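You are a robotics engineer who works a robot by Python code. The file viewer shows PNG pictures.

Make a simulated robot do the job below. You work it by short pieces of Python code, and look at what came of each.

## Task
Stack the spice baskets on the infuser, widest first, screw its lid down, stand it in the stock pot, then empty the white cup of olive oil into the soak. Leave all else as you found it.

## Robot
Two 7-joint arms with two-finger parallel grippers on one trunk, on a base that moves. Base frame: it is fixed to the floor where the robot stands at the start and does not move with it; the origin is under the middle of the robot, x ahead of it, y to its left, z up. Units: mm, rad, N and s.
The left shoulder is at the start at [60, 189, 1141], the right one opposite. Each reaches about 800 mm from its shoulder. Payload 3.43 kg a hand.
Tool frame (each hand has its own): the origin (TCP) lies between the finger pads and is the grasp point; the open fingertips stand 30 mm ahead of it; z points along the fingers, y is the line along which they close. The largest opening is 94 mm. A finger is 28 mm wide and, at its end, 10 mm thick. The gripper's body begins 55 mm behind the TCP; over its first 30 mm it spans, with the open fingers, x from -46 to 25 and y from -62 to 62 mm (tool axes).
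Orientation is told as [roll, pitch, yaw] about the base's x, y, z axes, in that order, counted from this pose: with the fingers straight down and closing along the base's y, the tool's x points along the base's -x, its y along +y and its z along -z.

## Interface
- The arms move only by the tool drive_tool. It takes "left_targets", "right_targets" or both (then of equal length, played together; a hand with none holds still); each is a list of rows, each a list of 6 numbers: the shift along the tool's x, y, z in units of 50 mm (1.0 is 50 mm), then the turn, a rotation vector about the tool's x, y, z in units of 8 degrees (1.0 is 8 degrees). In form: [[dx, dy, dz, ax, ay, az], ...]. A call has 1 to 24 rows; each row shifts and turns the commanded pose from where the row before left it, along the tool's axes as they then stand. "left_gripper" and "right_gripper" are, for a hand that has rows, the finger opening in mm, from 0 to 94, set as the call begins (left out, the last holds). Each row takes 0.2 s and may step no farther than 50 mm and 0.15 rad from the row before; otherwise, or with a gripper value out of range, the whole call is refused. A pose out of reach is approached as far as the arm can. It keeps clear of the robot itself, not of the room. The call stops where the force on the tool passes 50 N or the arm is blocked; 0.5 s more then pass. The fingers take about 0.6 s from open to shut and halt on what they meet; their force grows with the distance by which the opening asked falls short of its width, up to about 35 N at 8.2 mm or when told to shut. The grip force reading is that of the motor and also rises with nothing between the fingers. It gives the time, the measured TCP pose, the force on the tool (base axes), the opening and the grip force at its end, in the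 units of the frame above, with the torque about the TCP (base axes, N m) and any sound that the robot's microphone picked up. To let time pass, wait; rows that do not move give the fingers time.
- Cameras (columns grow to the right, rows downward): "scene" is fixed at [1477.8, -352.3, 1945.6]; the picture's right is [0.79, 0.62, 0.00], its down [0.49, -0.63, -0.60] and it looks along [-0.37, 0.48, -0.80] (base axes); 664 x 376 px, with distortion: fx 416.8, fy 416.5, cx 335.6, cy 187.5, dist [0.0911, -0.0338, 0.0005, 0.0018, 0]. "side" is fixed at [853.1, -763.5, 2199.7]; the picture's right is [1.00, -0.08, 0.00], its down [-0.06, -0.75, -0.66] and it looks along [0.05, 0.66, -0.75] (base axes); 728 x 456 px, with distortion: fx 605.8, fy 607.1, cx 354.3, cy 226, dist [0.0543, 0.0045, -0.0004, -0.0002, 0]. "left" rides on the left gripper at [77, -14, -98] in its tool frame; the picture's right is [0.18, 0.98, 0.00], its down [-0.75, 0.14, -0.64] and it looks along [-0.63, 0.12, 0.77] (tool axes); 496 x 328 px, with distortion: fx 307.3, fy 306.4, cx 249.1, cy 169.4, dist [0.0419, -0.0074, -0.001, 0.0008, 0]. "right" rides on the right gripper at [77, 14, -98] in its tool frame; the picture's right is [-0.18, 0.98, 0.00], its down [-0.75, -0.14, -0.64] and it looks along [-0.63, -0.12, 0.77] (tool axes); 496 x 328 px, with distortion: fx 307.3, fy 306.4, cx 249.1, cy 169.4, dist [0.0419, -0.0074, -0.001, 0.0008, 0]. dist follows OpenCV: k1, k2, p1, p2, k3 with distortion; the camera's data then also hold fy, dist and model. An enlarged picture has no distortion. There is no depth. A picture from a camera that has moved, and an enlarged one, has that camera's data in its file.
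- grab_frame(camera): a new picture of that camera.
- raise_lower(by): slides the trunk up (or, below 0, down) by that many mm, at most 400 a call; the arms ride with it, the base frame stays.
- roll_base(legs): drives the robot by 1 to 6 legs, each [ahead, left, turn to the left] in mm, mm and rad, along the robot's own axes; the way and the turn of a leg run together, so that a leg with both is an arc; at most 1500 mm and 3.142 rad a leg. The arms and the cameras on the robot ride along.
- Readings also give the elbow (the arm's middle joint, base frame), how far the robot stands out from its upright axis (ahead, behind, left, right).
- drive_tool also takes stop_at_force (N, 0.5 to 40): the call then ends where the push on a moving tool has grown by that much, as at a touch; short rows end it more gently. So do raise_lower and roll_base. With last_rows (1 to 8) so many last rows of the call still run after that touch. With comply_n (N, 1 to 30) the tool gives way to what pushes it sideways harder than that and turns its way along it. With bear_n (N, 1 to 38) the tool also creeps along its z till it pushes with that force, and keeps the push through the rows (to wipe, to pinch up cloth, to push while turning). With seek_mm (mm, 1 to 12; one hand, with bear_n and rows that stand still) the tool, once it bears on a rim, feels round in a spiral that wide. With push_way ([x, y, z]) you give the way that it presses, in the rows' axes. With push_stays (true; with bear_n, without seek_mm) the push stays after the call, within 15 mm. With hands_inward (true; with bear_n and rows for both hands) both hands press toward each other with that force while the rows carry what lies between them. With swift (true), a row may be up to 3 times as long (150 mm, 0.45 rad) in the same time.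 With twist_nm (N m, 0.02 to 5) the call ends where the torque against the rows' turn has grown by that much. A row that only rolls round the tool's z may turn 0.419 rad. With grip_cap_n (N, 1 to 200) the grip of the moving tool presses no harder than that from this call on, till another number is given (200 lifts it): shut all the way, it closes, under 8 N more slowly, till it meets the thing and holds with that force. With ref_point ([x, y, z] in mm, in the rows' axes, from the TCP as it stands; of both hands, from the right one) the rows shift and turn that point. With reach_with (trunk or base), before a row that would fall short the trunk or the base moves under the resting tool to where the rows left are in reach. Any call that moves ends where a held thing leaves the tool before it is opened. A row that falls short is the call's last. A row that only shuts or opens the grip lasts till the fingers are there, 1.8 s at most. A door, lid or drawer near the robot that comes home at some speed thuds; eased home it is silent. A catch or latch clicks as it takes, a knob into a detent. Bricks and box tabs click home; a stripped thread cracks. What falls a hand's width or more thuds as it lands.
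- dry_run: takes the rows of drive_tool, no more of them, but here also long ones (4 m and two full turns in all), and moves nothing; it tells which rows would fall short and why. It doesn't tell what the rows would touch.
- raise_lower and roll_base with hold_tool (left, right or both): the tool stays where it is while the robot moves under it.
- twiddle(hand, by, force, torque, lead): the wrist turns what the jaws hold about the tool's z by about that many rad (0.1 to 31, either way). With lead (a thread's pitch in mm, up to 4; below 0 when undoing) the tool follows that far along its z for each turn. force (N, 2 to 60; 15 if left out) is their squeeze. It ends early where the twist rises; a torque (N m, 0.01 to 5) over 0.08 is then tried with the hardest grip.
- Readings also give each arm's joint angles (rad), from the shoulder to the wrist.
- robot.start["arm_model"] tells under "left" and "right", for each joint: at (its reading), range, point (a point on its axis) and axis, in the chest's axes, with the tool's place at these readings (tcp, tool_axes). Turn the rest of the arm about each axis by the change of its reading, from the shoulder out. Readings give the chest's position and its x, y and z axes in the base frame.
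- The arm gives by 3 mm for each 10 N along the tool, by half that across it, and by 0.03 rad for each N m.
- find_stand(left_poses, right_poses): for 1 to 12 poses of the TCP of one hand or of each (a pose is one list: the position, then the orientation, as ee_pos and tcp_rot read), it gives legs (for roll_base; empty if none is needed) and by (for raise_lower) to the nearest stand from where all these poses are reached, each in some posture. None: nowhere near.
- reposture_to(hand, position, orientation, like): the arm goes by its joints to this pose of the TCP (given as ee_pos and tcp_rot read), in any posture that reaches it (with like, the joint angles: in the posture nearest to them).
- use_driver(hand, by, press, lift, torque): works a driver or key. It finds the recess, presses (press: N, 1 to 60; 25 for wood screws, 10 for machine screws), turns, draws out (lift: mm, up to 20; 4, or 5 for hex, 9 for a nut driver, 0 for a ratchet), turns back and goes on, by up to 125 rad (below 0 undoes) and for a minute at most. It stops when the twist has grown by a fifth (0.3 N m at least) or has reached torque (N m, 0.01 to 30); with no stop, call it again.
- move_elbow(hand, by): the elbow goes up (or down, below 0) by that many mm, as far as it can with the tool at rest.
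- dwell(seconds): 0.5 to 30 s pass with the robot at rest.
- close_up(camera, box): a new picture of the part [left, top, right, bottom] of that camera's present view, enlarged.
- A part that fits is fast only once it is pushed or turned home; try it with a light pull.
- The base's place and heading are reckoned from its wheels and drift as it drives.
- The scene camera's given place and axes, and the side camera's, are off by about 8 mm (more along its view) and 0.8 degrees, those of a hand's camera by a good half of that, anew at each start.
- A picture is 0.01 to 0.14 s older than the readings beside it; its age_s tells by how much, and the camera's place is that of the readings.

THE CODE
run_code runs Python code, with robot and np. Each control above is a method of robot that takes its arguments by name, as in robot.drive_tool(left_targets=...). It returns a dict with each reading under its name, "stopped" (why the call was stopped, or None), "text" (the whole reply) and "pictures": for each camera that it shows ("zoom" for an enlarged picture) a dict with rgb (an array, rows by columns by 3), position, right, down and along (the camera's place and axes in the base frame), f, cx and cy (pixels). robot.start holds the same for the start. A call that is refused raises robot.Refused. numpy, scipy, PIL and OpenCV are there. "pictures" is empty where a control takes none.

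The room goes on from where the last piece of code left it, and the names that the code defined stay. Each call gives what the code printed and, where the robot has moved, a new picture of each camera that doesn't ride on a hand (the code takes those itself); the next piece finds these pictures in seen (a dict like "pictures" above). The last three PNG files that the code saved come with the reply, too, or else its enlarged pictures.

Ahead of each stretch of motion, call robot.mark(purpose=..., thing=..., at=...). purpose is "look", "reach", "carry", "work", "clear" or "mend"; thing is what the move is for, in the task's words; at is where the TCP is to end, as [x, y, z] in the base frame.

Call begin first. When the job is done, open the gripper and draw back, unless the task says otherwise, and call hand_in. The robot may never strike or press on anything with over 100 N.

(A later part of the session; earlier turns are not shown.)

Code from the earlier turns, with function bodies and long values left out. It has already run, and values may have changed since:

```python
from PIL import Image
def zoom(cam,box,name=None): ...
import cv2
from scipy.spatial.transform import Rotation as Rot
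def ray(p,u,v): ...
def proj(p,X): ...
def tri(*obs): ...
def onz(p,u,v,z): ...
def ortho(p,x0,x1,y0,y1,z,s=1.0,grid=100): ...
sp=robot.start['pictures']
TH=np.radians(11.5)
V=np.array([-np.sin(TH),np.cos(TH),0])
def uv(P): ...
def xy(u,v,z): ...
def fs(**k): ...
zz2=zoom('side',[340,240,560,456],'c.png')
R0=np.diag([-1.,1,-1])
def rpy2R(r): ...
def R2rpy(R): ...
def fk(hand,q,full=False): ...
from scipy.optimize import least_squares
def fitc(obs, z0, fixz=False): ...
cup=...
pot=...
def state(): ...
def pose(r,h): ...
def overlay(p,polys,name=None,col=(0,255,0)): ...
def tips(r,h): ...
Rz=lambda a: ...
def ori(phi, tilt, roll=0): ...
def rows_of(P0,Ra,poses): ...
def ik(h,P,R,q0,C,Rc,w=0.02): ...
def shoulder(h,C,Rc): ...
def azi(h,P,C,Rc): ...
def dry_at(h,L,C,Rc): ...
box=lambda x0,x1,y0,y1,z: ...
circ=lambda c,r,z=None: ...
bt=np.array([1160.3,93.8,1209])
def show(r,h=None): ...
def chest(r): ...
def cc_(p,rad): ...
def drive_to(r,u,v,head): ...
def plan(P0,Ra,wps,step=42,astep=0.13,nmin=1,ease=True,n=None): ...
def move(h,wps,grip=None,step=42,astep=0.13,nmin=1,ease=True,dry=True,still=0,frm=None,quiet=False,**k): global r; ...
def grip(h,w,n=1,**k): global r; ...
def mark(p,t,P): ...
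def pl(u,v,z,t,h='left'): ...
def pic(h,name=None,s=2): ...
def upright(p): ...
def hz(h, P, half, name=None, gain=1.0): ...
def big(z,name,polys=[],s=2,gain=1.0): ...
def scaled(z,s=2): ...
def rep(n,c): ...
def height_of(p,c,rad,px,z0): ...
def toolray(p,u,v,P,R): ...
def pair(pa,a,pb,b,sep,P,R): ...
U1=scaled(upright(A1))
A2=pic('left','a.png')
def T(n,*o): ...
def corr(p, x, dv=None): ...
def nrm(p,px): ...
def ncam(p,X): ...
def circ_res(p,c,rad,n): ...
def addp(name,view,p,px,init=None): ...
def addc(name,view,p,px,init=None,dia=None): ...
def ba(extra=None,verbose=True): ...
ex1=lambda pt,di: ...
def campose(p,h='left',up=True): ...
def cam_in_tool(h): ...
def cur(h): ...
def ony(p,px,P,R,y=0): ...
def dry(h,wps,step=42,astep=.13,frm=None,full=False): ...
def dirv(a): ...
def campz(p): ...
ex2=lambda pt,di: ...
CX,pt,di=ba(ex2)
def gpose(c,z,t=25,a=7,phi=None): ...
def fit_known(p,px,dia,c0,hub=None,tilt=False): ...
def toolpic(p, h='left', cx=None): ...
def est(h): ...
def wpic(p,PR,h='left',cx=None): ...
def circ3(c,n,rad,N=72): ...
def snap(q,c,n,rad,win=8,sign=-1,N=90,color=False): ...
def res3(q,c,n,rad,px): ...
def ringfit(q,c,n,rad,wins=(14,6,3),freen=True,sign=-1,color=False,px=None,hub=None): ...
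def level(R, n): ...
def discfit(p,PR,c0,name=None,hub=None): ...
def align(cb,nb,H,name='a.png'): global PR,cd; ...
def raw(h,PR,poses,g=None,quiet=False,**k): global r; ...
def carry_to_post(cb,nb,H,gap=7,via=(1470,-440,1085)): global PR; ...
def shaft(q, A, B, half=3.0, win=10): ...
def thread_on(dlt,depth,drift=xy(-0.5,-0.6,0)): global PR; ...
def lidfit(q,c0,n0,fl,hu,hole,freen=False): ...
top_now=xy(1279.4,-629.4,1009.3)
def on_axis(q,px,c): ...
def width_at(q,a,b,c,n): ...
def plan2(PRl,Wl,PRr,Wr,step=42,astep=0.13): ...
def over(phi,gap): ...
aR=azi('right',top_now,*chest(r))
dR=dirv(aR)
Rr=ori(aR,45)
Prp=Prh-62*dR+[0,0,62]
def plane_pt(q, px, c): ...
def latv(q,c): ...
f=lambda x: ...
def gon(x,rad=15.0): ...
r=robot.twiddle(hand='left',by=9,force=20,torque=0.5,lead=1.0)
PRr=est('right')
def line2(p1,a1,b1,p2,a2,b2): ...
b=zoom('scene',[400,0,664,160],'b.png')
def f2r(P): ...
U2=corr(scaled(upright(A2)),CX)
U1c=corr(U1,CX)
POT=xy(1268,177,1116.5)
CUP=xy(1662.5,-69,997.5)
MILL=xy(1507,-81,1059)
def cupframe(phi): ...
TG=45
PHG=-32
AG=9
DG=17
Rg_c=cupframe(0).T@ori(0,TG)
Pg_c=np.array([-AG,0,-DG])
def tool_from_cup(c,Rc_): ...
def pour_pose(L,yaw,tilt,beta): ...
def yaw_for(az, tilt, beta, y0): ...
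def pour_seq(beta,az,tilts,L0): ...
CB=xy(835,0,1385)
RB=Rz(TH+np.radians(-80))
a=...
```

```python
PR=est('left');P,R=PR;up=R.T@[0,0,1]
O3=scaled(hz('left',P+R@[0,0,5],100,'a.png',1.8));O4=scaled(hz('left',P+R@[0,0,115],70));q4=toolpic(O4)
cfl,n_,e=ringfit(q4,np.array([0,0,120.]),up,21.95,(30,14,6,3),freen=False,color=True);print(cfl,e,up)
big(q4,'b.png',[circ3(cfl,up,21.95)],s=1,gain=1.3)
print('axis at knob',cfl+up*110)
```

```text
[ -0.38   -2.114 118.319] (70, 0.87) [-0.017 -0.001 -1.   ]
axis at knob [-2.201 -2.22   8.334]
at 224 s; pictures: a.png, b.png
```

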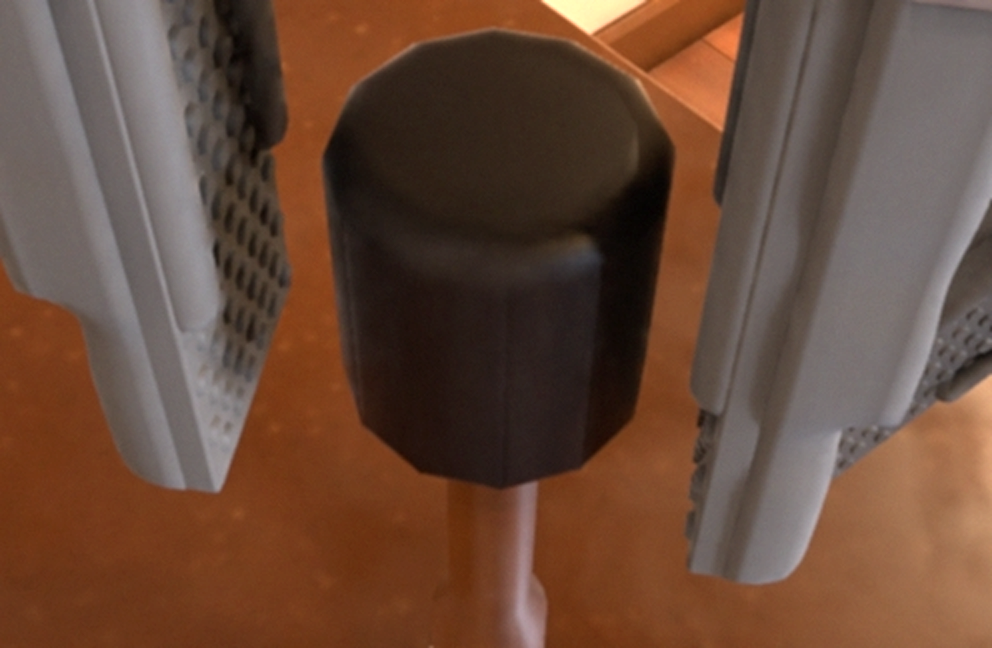

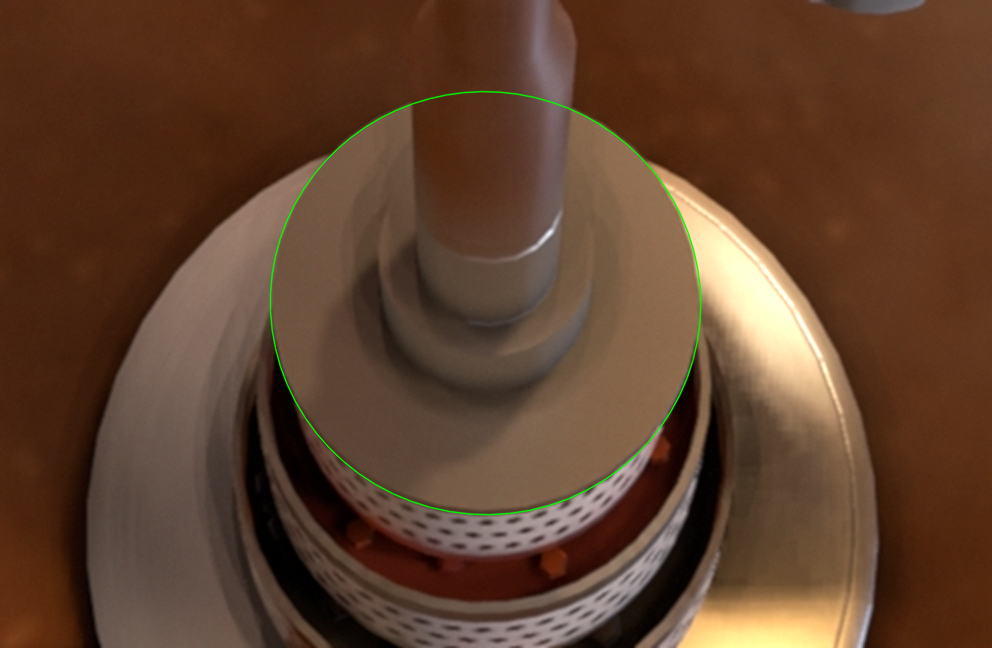

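```python
Rn=level(R@Rz(np.radians(6)),np.array([0,0,-1.]));Pn=P+R@[-2.2,-2.2,0]
C,Rc=chest(r);PRr=est('right')
Wr=[(PRr[0]-70*dR+[0,0,70],ori(aR-6,38)),pl(950,-715,1185,18,'right'),(C+Rc@[345,-130,-70],Rc@R0)]
ps=plan(*PRr,Wr);rr=rows_of(*PRr,ps);rl=rows_of(P,R,[(Pn,Rn)])+[[0.]*6]*(len(rr)-1)
t=robot.dry_run(left_targets=rl,right_targets=rr)['text'];print(len(rr),t)
assert 'every' in t
mark('clear','infuser base',Wr[-1][0])
r=robot.drive_tool(left_targets=rl,right_targets=rr);show(r)
mark('reach','infuser',Pn)
grip('left',0,1)
mark('carry','infuser',xy(1296,207,1125))
PR=est('left');PGI=PR
r=robot.raise_lower(by=105);show(r)
PR=est('left');O4=scaled(hz('left',PR[0]+PR[1]@[0,0,90],150,'a.png',1.3));print(r['chest position'],r['trunk travel left (down, up)'])
```

```text
17 every row is in reach
t 228.4 stopped None
left uv [1277.1 -628.7 1110. ] tilt 0.2 F [-0.4, 0.8, -0.2] T [0.01, -0.03, -0.02] w 45.1 g 0.1 q [ 0.67  0.32  0.62  1.68  0.01  0.52 -1.72]
right uv [ 735.  -626.2 1231.9] tilt 0.2 F [-0.4, 0.0, -0.6] T [-0.03, 0.0, -0.01] w 76.1 g 0.0 q [-0.21 -0.17  0.61  1.9   0.    0.79  0.21]
  | left joints allow a turn about the tool's z of: [1.222, -4.712]
  | right joints allow a turn about the tool's z of: [2.793, -3.142]
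t 229.0 stopped None
left uv [1277.4 -629.3 1110.1] tilt 0.2 F [2.0, -1.0, 1.4] T [0.04, -0.01, -0.03] w 29.3 g 35.1 q [ 0.67  0.32  0.62  1.68  0.    0.52 -1.71]
  | left joints allow a turn about the tool's z of: [1.222, -4.712]
t 230.8 stopped None
left uv [1277.  -629.4 1209. ] tilt 0.3 F [0.4, -0.3, -5.3] T [0.01, 0.03, 0.01] w 29.3 g 35.4 q [ 0.67  0.33  0.62  1.68  0.01  0.52 -1.72]
right uv [ 734.6 -629.3 1331.1] tilt 0.3 F [0.7, -0.1, -0.2] T [-0.01, 0.0, 0.0] w 76.1 g 0.0 q [-0.2  -0.16  0.61  1.9   0.    0.79  0.21]
  | right hand out of reach, approached as far as the arm can: row 1
[902.6, -106.7, 1417.6] [-990.0, 0.0]
at 231 s; pictures: scene, side, a.png
```

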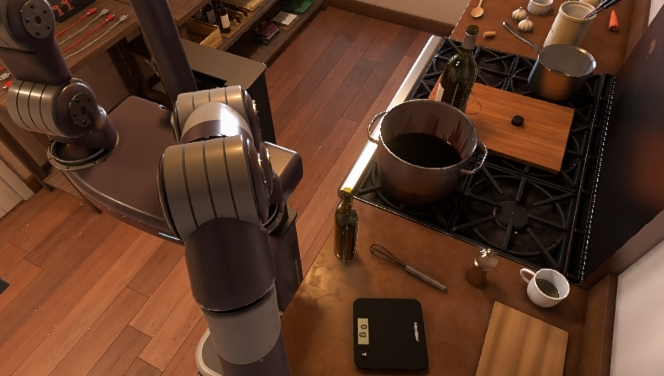

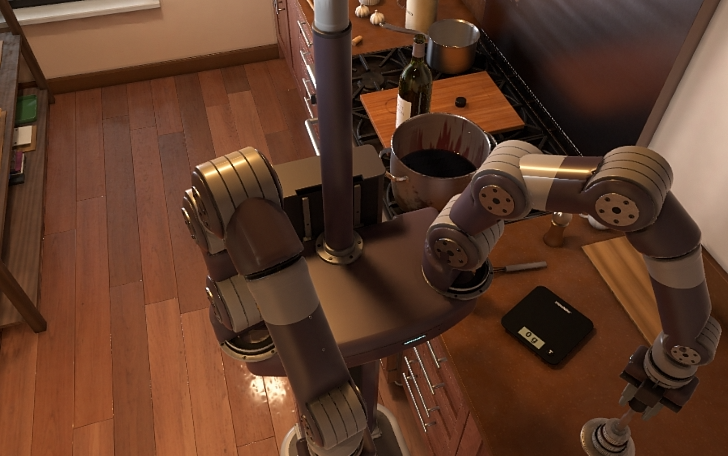

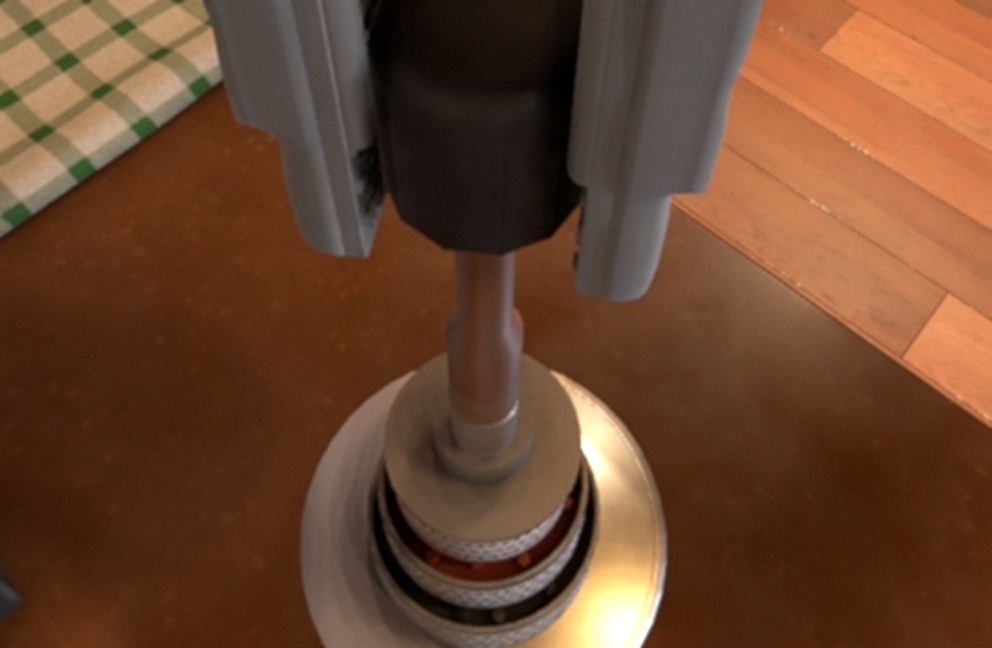

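```python
leg=drive_to(r,828,0,-80);print(leg)
r=robot.roll_base(legs=[leg]);show(r)
x,y,h=r['robot x, y, heading'];print(uv([x,y,0]),np.degrees(h-TH));C,Rc=chest(r);print(uv(C),uv(shoulder('left',C,Rc)),r['left_elbow'])
PR=est('left');B_1=pic('left','a.png');PB1=PR
```

```text
[-286.0667933059015, -8.505334344888308, 0.16844946238388436]
t 233.3 stopped None
left uv [1297.9 -265.5 1210.7] tilt 0.3 F [-0.6, 0.2, -7.0] T [0.02, 0.03, -0.03] w 29.3 g 35.1 q [ 0.67  0.32  0.62  1.68  0.01  0.52 -1.72]
right uv [ 762.7 -359.6 1332.8] tilt 0.1 F [-0.8, -0.2, 0.2] T [0.02, 0.02, 0.01] w 76.1 g 0.0 q [-0.21 -0.17  0.61  1.91  0.    0.79  0.21]
[828.432  -2.003   0.   ] -79.91116073862028
[ 829.525    2.367 1417.7  ] [1025.237  -23.03  1418.017] [1182.2, 79.0, 1633.1]
at 234 s; pictures: scene, side, a.png
```

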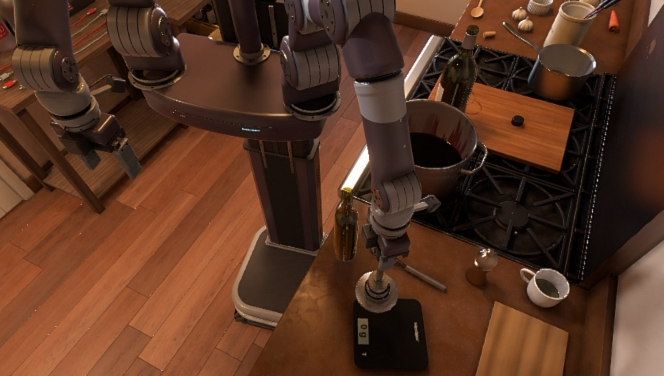

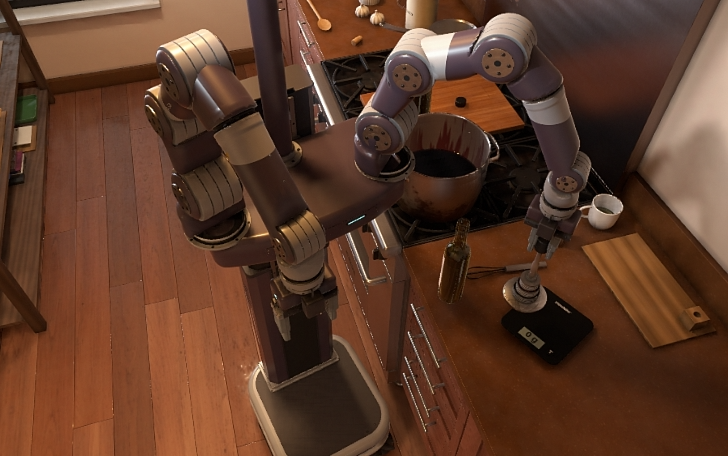

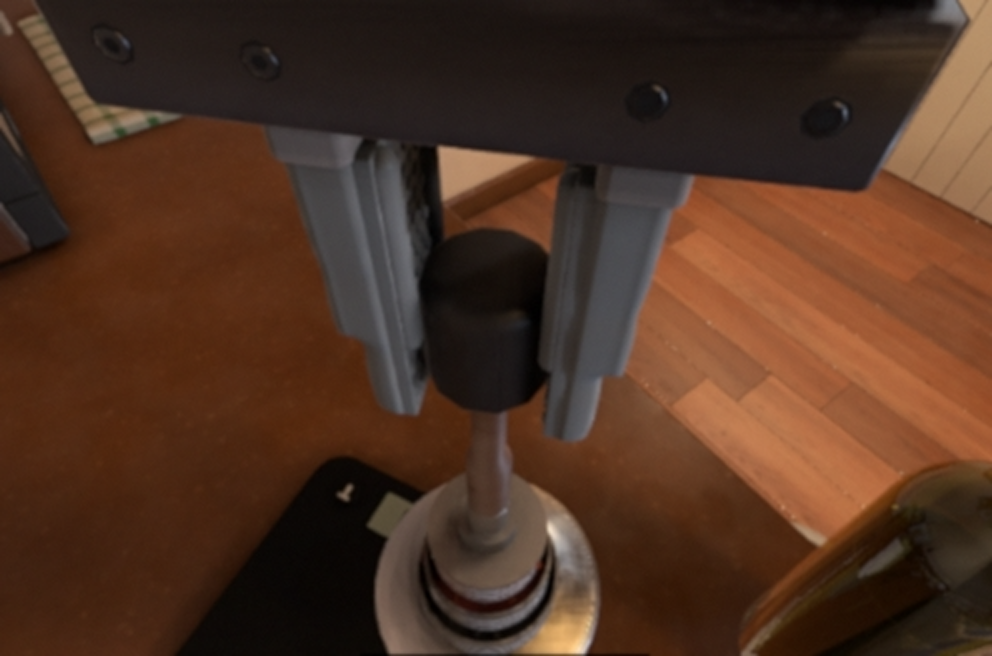

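```python
a=zoom('side',[490,215,590,320]);b=zoom('scene',[335,225,425,320]);a2=zoom('side',[170,130,430,270]);b2=zoom('scene',[110,50,360,140])
Image.fromarray(a['rgb']).save('a.png');Image.fromarray(b['rgb']).save('b.png')
def r2f(P):
    s=least_squares(lambda x:f2r(x)-P,P);return s.x
ring=lambda y:np.array([r2f(C+Rc@(np.array([59.2,y,-99.5])+[62*np.cos(t),62*np.sin(t),0])) for t in np.linspace(0,2*np.pi,25)])
i1=overlay(a2,[ring(188.4),ring(-189.3)]);i2=overlay(b2,[ring(188.4),ring(-189.3)])
Image.fromarray(np.vstack([i1[:,:728],np.pad(i2,((0,0),(0,728-i2.shape[1]),(0,0)))])).save('c.png')
dz=PGI[0][2]-923.5;dc=PR[0]-[0,0,dz];print(uv(dc))
overlay(a,[circ(r2f(dc),49)],'a.png');overlay(b,[circ(r2f(dc),49)],'b.png');
```

```text
[1298.202 -266.944 1023.836]
at 234 s; pictures: c.png, a.png, b.png
```

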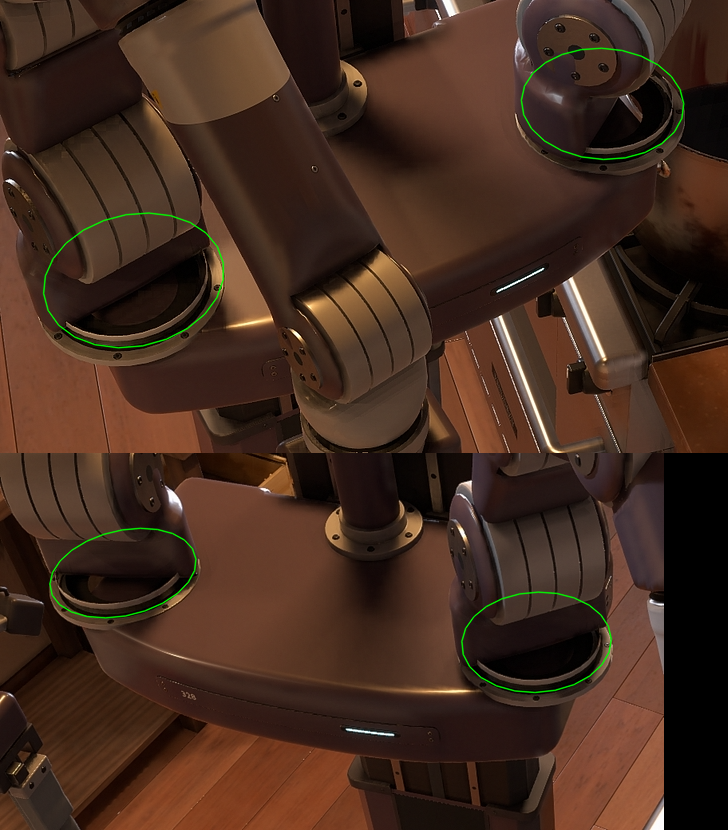

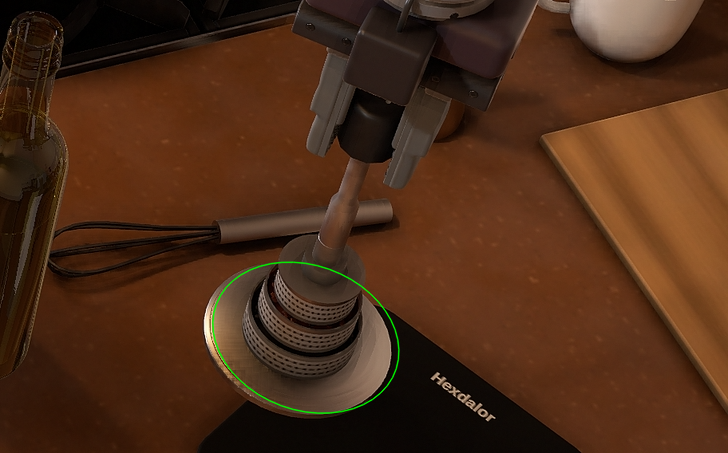

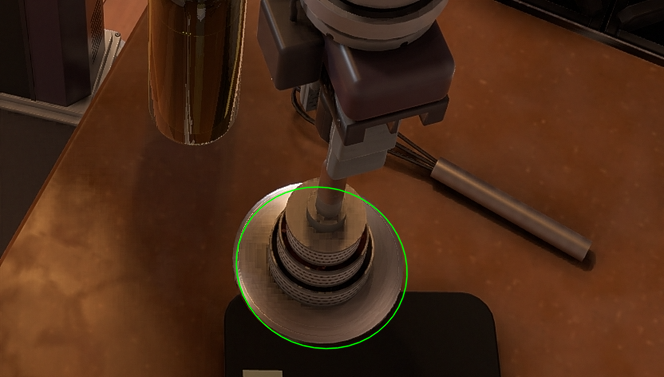

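```python
SPOT=xy(1296,205,0)
W=[(xy(1312,-170,1285),ori(-112,0)),(xy(1315,-40,1336),ori(-80,0)),(xy(1308,90,1338),ori(-50,0)),(SPOT+[0,0,1336],ori(-28,0))]
print(dry('left',W+[(SPOT+[0,0,1115],ori(-28,0))],frm=PR))
move('left',W,frm=PR,step=32,astep=.125)
print(uv(r['left_elbow']))
PR=est('left');B_2=scaled(upright(pic('left')));q=wpic(B_2,PR)
big(q,'a.png',[circ(POT,131),circ(POT,124,996)],s=1,gain=1.3)
a=zoom('side',[370,60,540,230],'b.png');b=zoom('scene',[340,50,520,220],'c.png')
```

```text
(23, 'every row is in reach')
t 238.8 stopped None
left uv [1294.7  203.9 1337.7] tilt 0.1 F [0.2, -0.3, -6.0] T [0.01, 0.01, 0.0] w 29.3 g 35.3 q [ 2.1   0.11  0.42  1.77  0.    0.84 -1.19]
  | left joints allow a turn about the tool's z of: [1.745, -4.189]
  rows 19 err [-0.2 -2.4  0.4] deg 0.10
[1121.714   59.664 1699.2  ]
at 239 s; pictures: scene, side, a.png, b.png, c.png
```

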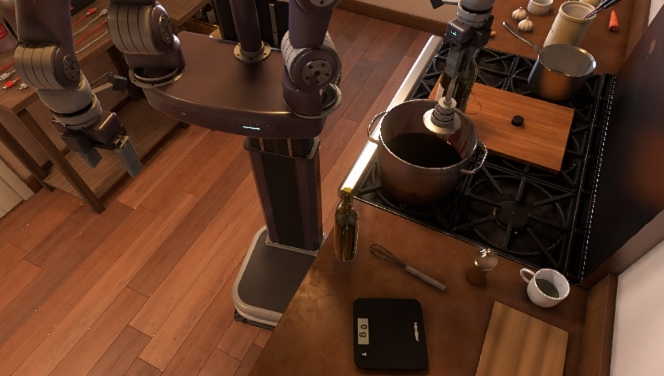

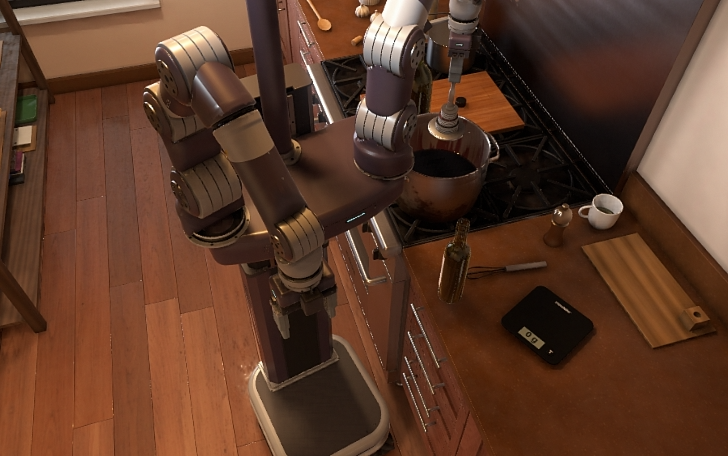

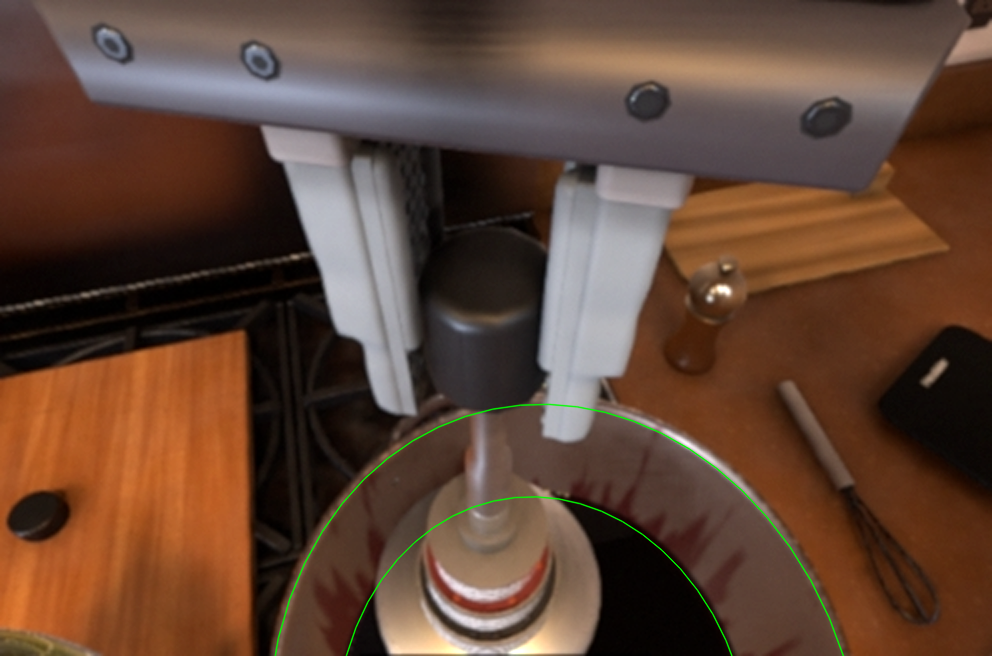

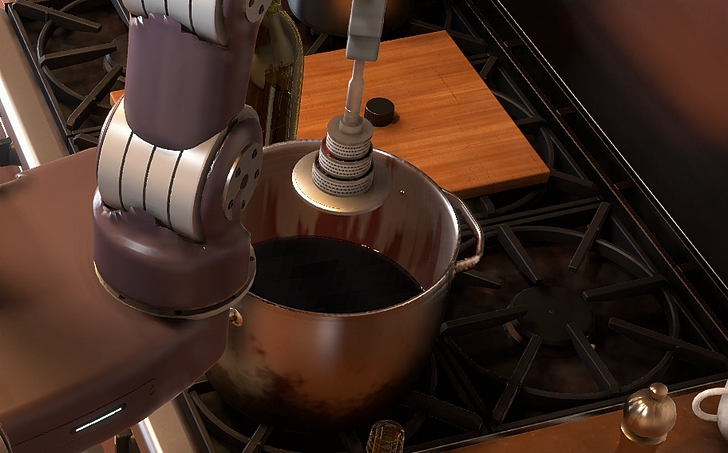

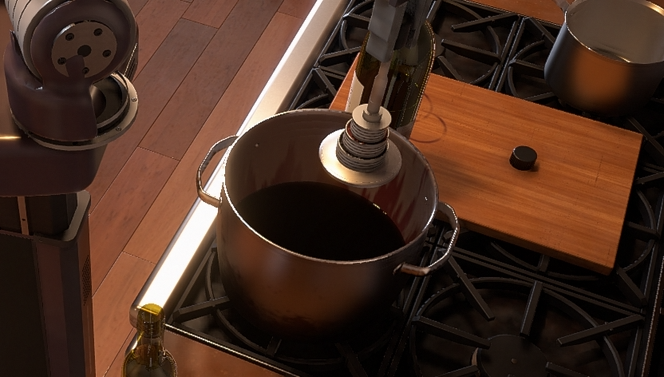

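```python
Rd=ori(-28,0);S=xy(1295,203,0)
move('left',[(S+[0,0,1200],Rd)],frm=PR,step=26)
PR=est('left')
move('left',[(PR[0]*[1,1,0]+[0,0,1105],Rd)],frm=PR,step=5,ease=False,stop_at_force=4.5)
PR=est('left');print(uv(PR[0]))
B_3=scaled(upright(pic('left')));big(wpic(B_3,PR),'a.png',s=1,gain=1.5)
a=zoom('side',[370,80,520,230],'b.png');b=zoom('scene',[350,70,500,220],'c.png')
```

```text
t 240.7 stopped None
left uv [1293.6  203.4 1198.4] tilt 0.1 F [0.0, 0.3, -6.2] T [-0.02, -0.02, -0.02] w 29.3 g 34.7 q [ 2.1   0.38  0.54  1.78  0.    0.43 -1.2 ]
  | left joints allow a turn about the tool's z of: [1.745, -4.189]
  rows 8 err [-1.1  1.7 -2.3] deg 0.07
t 244.5 stopped stopped in row 16 (left hand): the force on the tool changed by as much as was asked; the commanded pose now lies on the row's line, as far along as the tool got
left uv [1295.1  205.  1130. ] tilt 0.1 F [0.9, -1.0, -5.5] T [0.03, -0.01, 0.01] w 29.3 g 35.3 q [ 2.1   0.55  0.61  1.69  0.    0.28 -1.19]
  | left joints allow a turn about the tool's z of: [1.745, -4.189]
  | stopped in row 16 (left hand): the force on the tool changed by as much as was asked; the commanded pose now lies on the row's line, as far along as the tool got
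  rows 19 err [ 1.4  1.2 25.8] deg 0.04
[1294.875  205.12  1130.505]
at 245 s; pictures: scene, side, a.png, b.png, c.png
```

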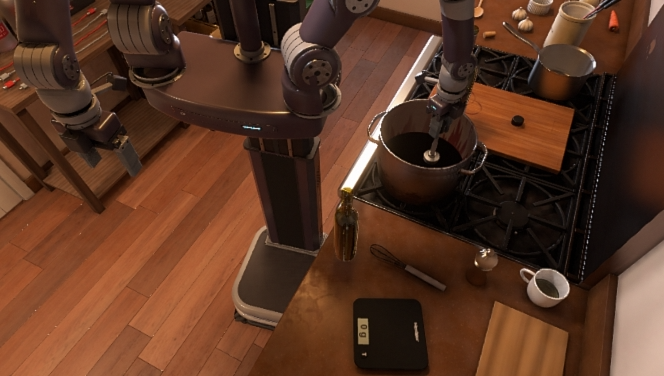

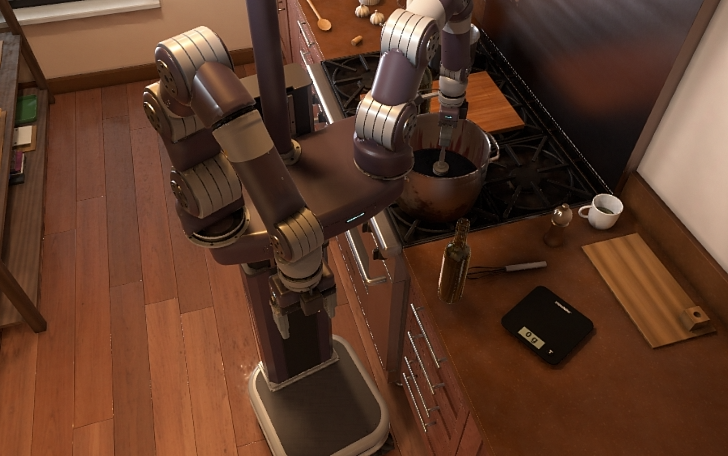

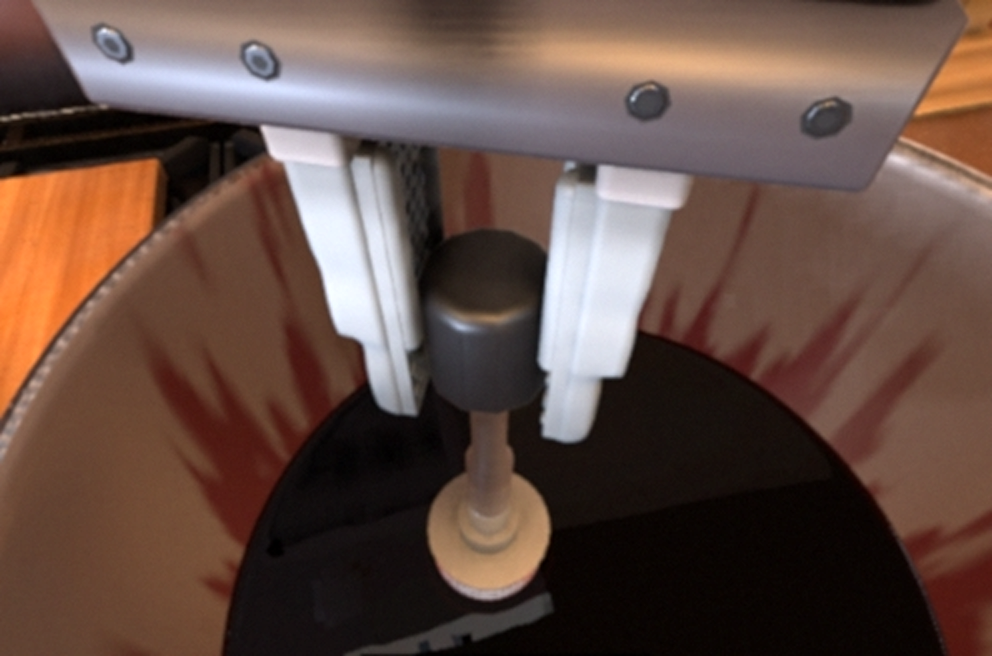

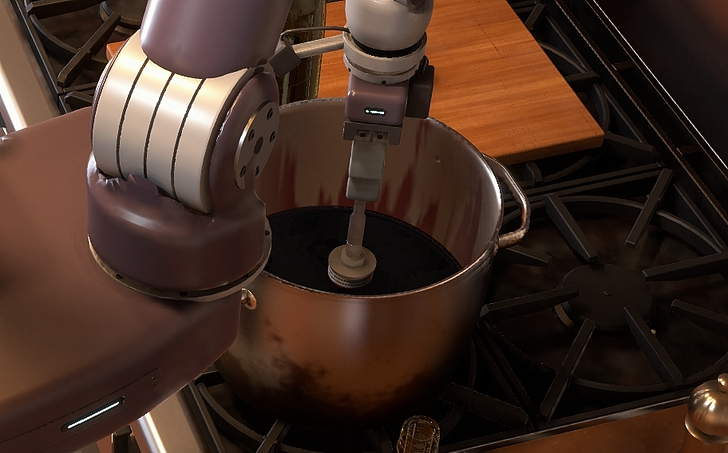

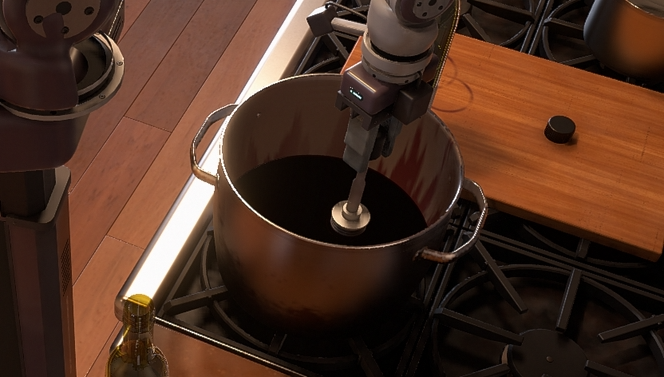

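```python
mark('clear','infuser',PR[0]+[0,0,85])
grip('left',52,1)
PR=est('left')
move('left',[(PR[0]+[0,0,45],Rd),(PR[0]+xy(12,-8,90),Rd)],frm=PR,step=30,grip=94)
PR=est('left');KNOB=xy(1295,205,1149)
B_4=scaled(upright(pic('left')));big(wpic(B_4,PR),'a.png',[circ(POT,131),[KNOB],circ(CUP,38.2),[MILL]],s=1,gain=1.3)
C,Rc=chest(r);q0=np.array(r['left_joint angles'])
Pg,Rg=tool_from_cup(CUP,cupframe(PHG));Ppre=Pg-75*Rg[:,2]+[0,0,25]
qg,e,a=ik('left',Pg,Rg,np.array([1.47,1.5,.2,.8,-1.5,-.43,1.0]),C-[0,0,55],Rc,.01);print('grasp',qg.round(2),e)
qp,e,a=ik('left',Ppre+[0,0,55],Rg,np.array([1.5,1.1,.3,1.2,-1.0,-.43,.6]),C,Rc,.02);print('pre',qp.round(2),e,uv(Ppre))
for s in np.linspace(0,1,9):
    P_,R_,J,_=fk('left',q0+(qp-q0)*s,True);P_=C+Rc@P_;R_=Rc@R_
    print(uv(P_).round(0),'tip',uv(P_+30*R_[:,2]).round(0),'cam',uv(P_+R_@[77,-14,-98]).round(0),'J4',uv(C+Rc@J[3]).round(0))
```

```text
t 246.0 stopped None
left uv [1294.2  205.8 1129.5] tilt 0.1 F [-0.5, -0.3, 1.0] T [0.01, 0.0, -0.01] w 52.0 g 0.1 q [ 2.1   0.56  0.61  1.69  0.    0.28 -1.2 ]
  | left joints allow a turn about the tool's z of: [1.745, -4.189]
t 247.6 stopped None
left uv [1306.   195.4 1219.4] tilt 0.4 F [-0.4, 0.2, 0.8] T [0.02, -0.01, -0.02] w 93.6 g 0.1 q [ 2.06  0.34  0.52  1.79  0.    0.48 -1.16]
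  | left joints allow a turn about the tool's z of: [1.745, -4.014]
  rows 6 err [-0.4 -2.8 -1.2] deg 0.38
grasp [ 1.47  1.54  0.15  0.78 -1.54 -0.43  1.06] 0.0019011910602542864
pre [ 1.54  1.13  0.26  1.26 -1.27 -0.5   0.69] 0.009841398046924557 [1609.893  -36.128 1058.533]
[1307.  196. 1219.] tip [1307.  196. 1189.] cam [1231.  219. 1317.] J4 [1181.   97. 1646.]
[1351.  212. 1206.] tip [1354.  216. 1176.] cam [1269.  223. 1300.] J4 [1204.   98. 1631.]
[1402.  216. 1194.] tip [1408.  222. 1165.] cam [1310.  219. 1278.] J4 [1228.   95. 1613.]
[1455.  205. 1183.] tip [1465.  212. 1155.] cam [1352.  207. 1254.] J4 [1250.   89. 1594.]
[1506.  180. 1172.] tip [1520.  185. 1145.] cam [1395.  186. 1229.] J4 [1270.   80. 1574.]
[1551.  140. 1160.] tip [1567.  143. 1135.] cam [1434.  156. 1202.] J4 [1289.   68. 1552.]
[1585.   88. 1146.] tip [1604.   87. 1123.] cam [1466.  116. 1176.] J4 [1306.   54. 1529.]
[1605.   28. 1131.] tip [1624.   22. 1109.] cam [1488.   69. 1151.] J4 [1319.   37. 1505.]
[1610.  -36. 1114.] tip [1628.  -47. 1092.] cam [1497.   18. 1128.] J4 [1330.   19. 1480.]
at 248 s; pictures: scene, side, a.png
```

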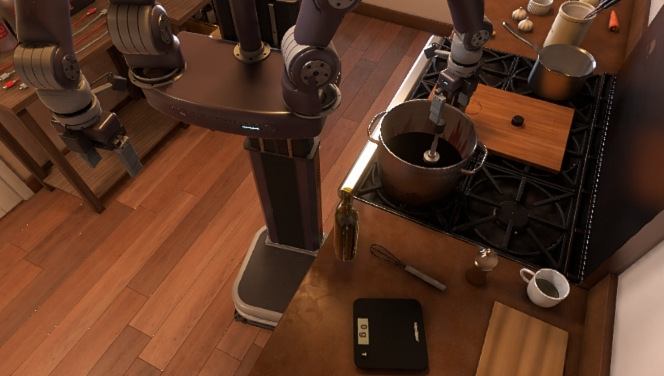

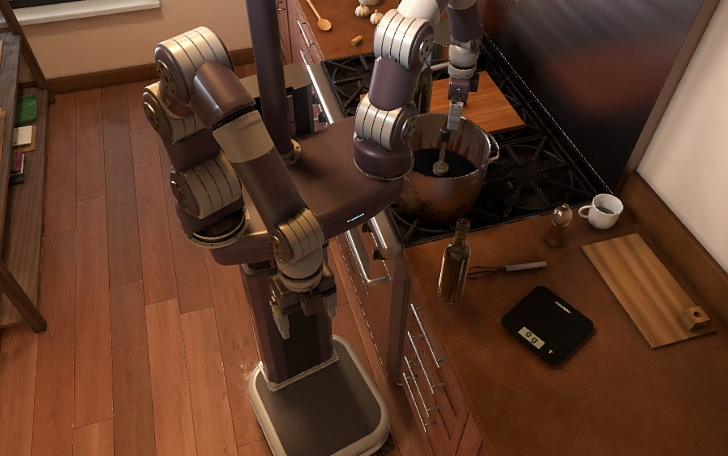

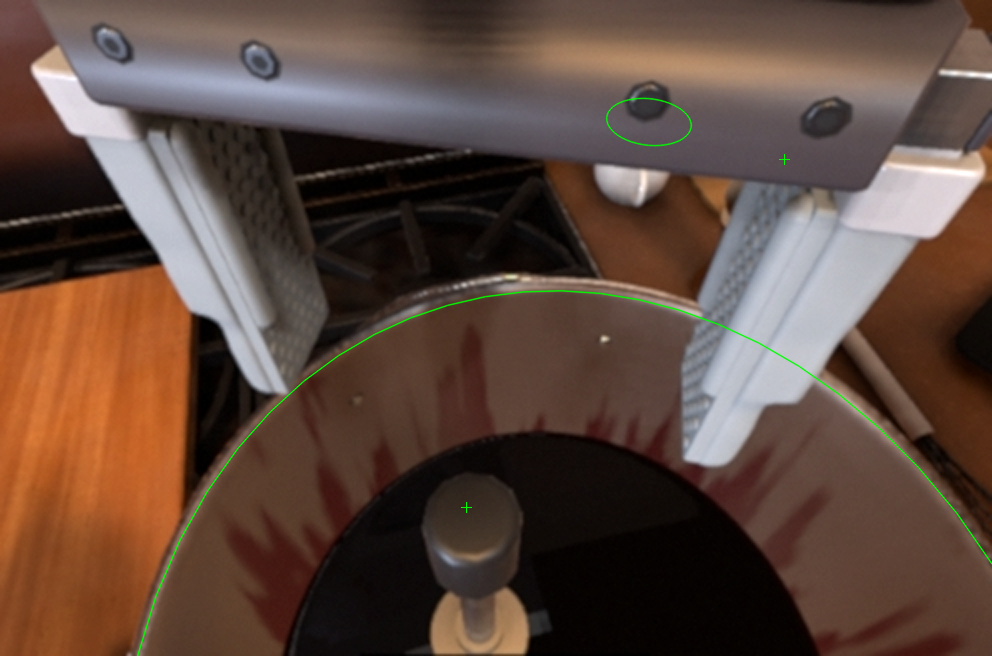

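```python
def zmax(u,v):
    best=0
    for cam,(W_,H_) in [('scene',(664,376)),('side',(728,456))]:
        for z in range(1300,1900,10):
            p=proj(sp[cam],r2f(xy(u,v,z)))[0]
            if 0<=p[0]<W_ and 0<=p[1]<H_: best=max(best,z)
    return best
for v in [0,50,100,200]: print(v,[zmax(u,v) for u in [1200,1250,1300,1350,1400,1500]])
```

```text
0 [1620, 1610, 1600, 1590, 1600, 1610]
50 [1590, 1580, 1570, 1570, 1570, 1590]
100 [1570, 1560, 1550, 1540, 1540, 1560]
200 [1510, 1510, 1500, 1490, 1490, 1510]
at 248 s; pictures: none, as the robot has not moved
```

```python
mark('reach','white cup of olive oil',Pg)
r=robot.raise_lower(by=-55,hold_tool='left');show(r,'left');print(uv(r['left_elbow']))
C,Rc=chest(r);q0=np.array(r['left_joint angles'])
Ppre=Pg-85*Rg[:,2]+[0,0,55]
qp,e,a=ik('left',Ppre,Rg,np.array([1.5,1.1,.3,1.2,-1.0,-.43,.6]),C,Rc,.02);print('pre',qp.round(2),e,uv(Ppre))
ok=True
for s in np.linspace(0,1,9):
    P_,R_,J,_=fk('left',q0+(qp-q0)*s,True);P_=C+Rc@P_;R_=Rc@R_;tip=P_+30*R_[:,2]
    print(uv(P_).round(0),'tip',uv(tip).round(0),'cam',uv(P_+R_@[77,-14,-98]).round(0),'J4',uv(C+Rc@J[3]).round(0))
```

```text
t 249.2 stopped None
left uv [1306.3  196.2 1216.9] tilt 0.4 F [-0.4, 0.0, -0.3] T [0.0, 0.0, -0.01] w 93.6 g 0.1 q [ 2.06  0.24  0.46  1.8   0.    0.62 -1.16]
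[1157.081   79.511 1619.9  ]
pre [ 1.54  1.04  0.25  1.34 -1.3  -0.49  0.73] 0.010233072327102638 [1603.896  -32.38  1095.604]
[1305.  198. 1219.] tip [1305.  198. 1189.] cam [1230.  222. 1316.] J4 [1156.   81. 1621.]
[1347.  218. 1204.] tip [1349.  222. 1174.] cam [1265.  226. 1298.] J4 [1181.   85. 1607.]
[1397.  225. 1191.] tip [1402.  232. 1162.] cam [1305.  224. 1276.] J4 [1205.   85. 1591.]
[1451.  217. 1179.] tip [1460.  225. 1151.] cam [1348.  214. 1251.] J4 [1229.   82. 1573.]
[1503.  192. 1166.] tip [1516.  199. 1140.] cam [1391.  194. 1223.] J4 [1252.   76. 1553.]
[1548.  152. 1152.] tip [1565.  156. 1127.] cam [1431.  163. 1194.] J4 [1272.   66. 1532.]
[1583.   98. 1135.] tip [1602.   98. 1112.] cam [1463.  123. 1165.] J4 [1291.   53. 1509.]
[1602.   35. 1117.] tip [1622.   30. 1094.] cam [1485.   74. 1136.] J4 [1307.   38. 1485.]
[1604.  -32. 1096.] tip [1622.  -44. 1074.] cam [1492.   21. 1110.] J4 [1321.   21. 1460.]
at 249 s; pictures: scene, side
```

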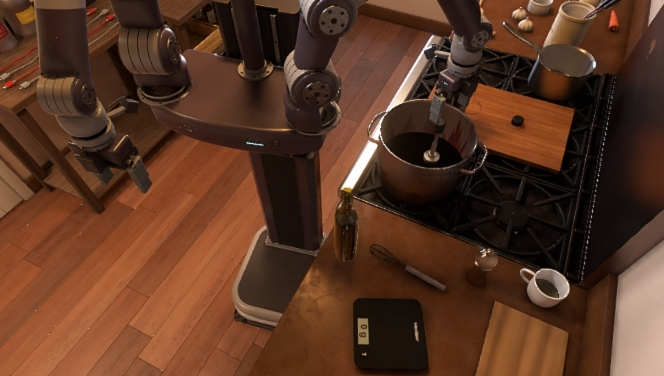

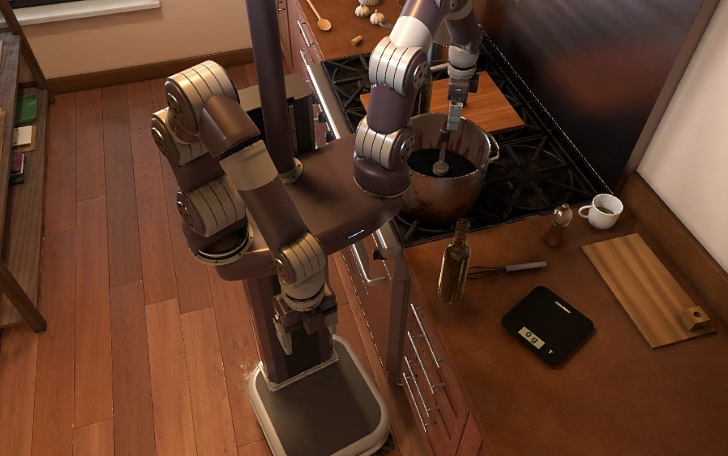

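```python
r=robot.reposture_to(hand='left',position=[float(a) for a in Ppre],orientation=[float(a) for a in R2rpy(Rg)],like=[float(a) for a in qp]);show(r,'left')
PR=est('left');PC1=PR
C_1=scaled(upright(pic('left')));big(wpic(C_1,PR),'a.png',[circ(CUP,38.2),[MILL]],s=1,gain=1.2)
C_2=scaled(hz('left',CUP-[0,0,15],130));big(wpic(C_2,PR),'b.png',[circ(CUP,38.2)],s=1,gain=1.2)
```

```text
t 252.2 stopped None
left uv [1604.3  -31.4 1095.3] tilt 44.9 F [-0.2, 0.1, -0.1] T [0.0, 0.05, 0.0] w 93.6 g 0.1 q [ 1.55  1.07  0.15  1.42 -1.28 -0.5   0.7 ]
at 252 s; pictures: scene, side, a.png, b.png
```

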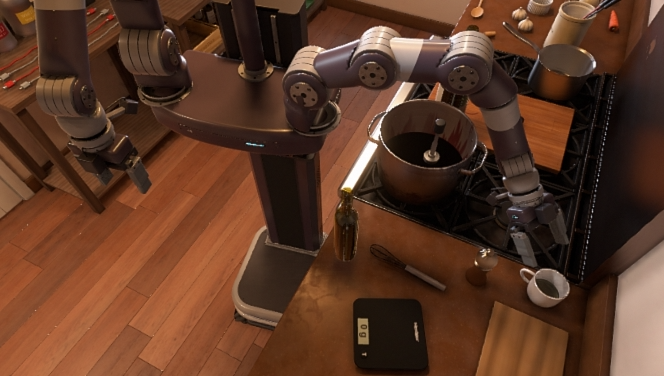

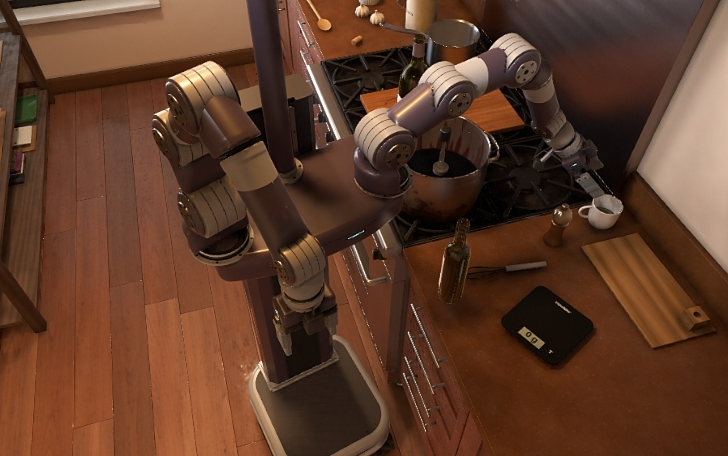

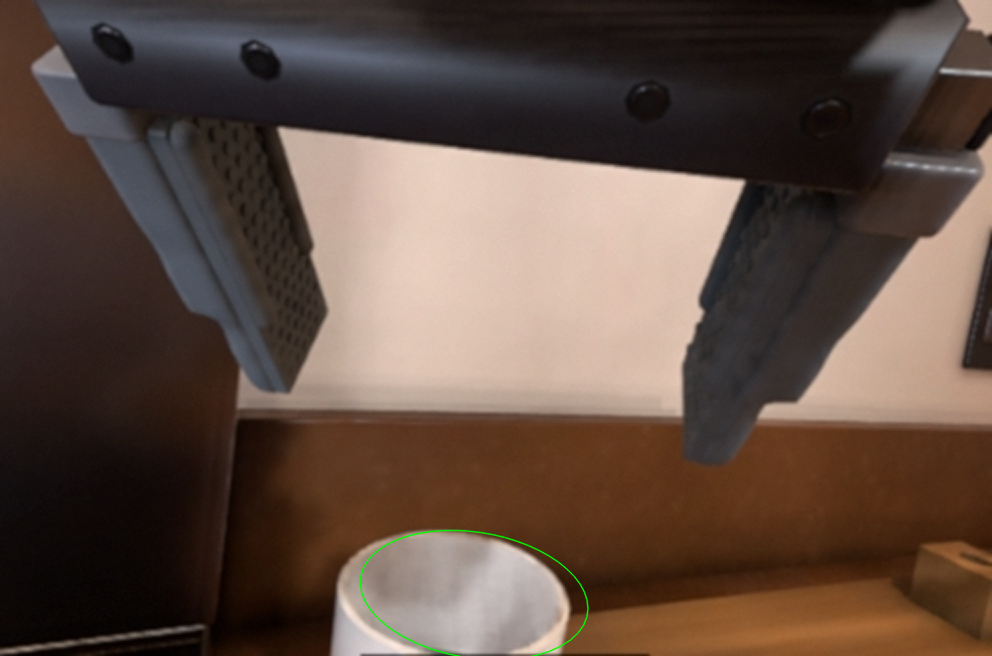

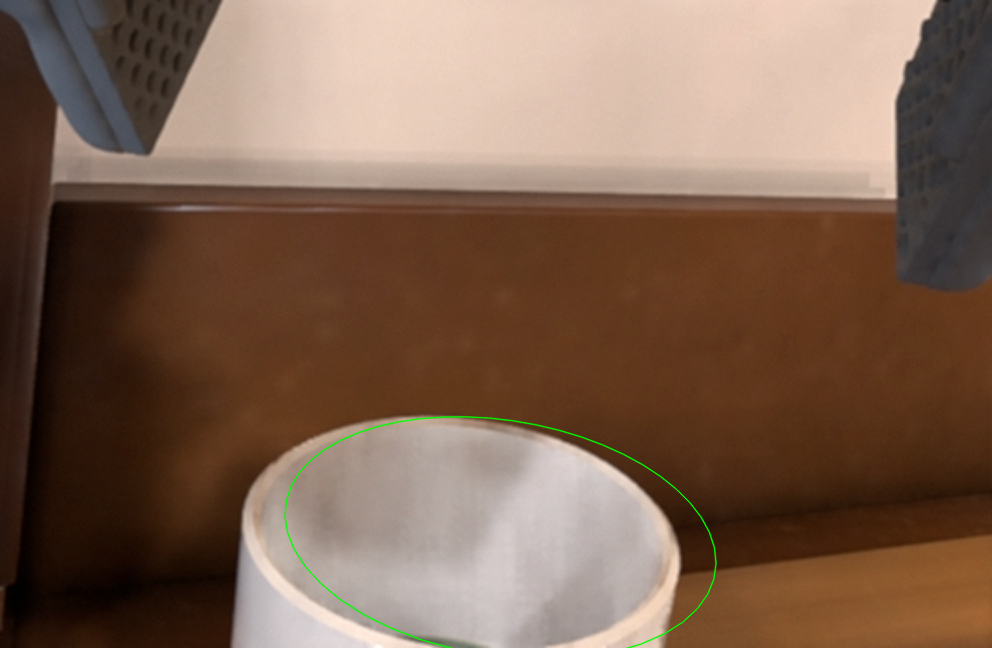

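```python
q=wpic(C_2,PR);px=[(243,520),(262,470),(320,432),(410,415),(520,427),(610,465),(665,515),(680,565),(660,615),(265,585),(320,628)]
c_,n_,e=ringfit(q,CUP,[0,0,1],38.7,(),freen=False,px=px);print(uv(c_),e)
CUP=c_.copy();Pg,Rg=tool_from_cup(CUP,cupframe(PHG))
move('left',[(Pg-50*Rg[:,2]+[0,0,4],Rg)],frm=PR,step=22)
PR=est('left')
C_3=scaled(hz('left',CUP-[0,0,30],190));q=wpic(C_3,PR);big(q,'a.png',[circ(CUP,38.7)],s=1,gain=1.2)
c=proj(sp['side'],r2f(CUP))[0];zoom('side',[c[0]-85,c[1]-60,c[0]+45,c[1]+45],'b.png');c=proj(sp['scene'],r2f(CUP))[0];zoom('scene',[c[0]-95,c[1]-65,c[0]+45,c[1]+35],'c.png');
```

```text
[1663.222  -61.933  997.231] (11, 1.76)
t 253.8 stopped None
left uv [1626.4  -37.4 1019.1] tilt 44.9 F [0.1, -0.4, 0.1] T [0.0, 0.03, 0.0] w 93.6 g 0.1 q [ 1.53  1.35  0.11  1.16 -1.31 -0.49  0.74]
  | left joints allow a turn about the tool's z of: [4.538, -2.269]
  rows 6 err [ 0.7 -0.1 -0.6] deg 0.12
at 254 s; pictures: scene, side, a.png, b.png, c.png
```

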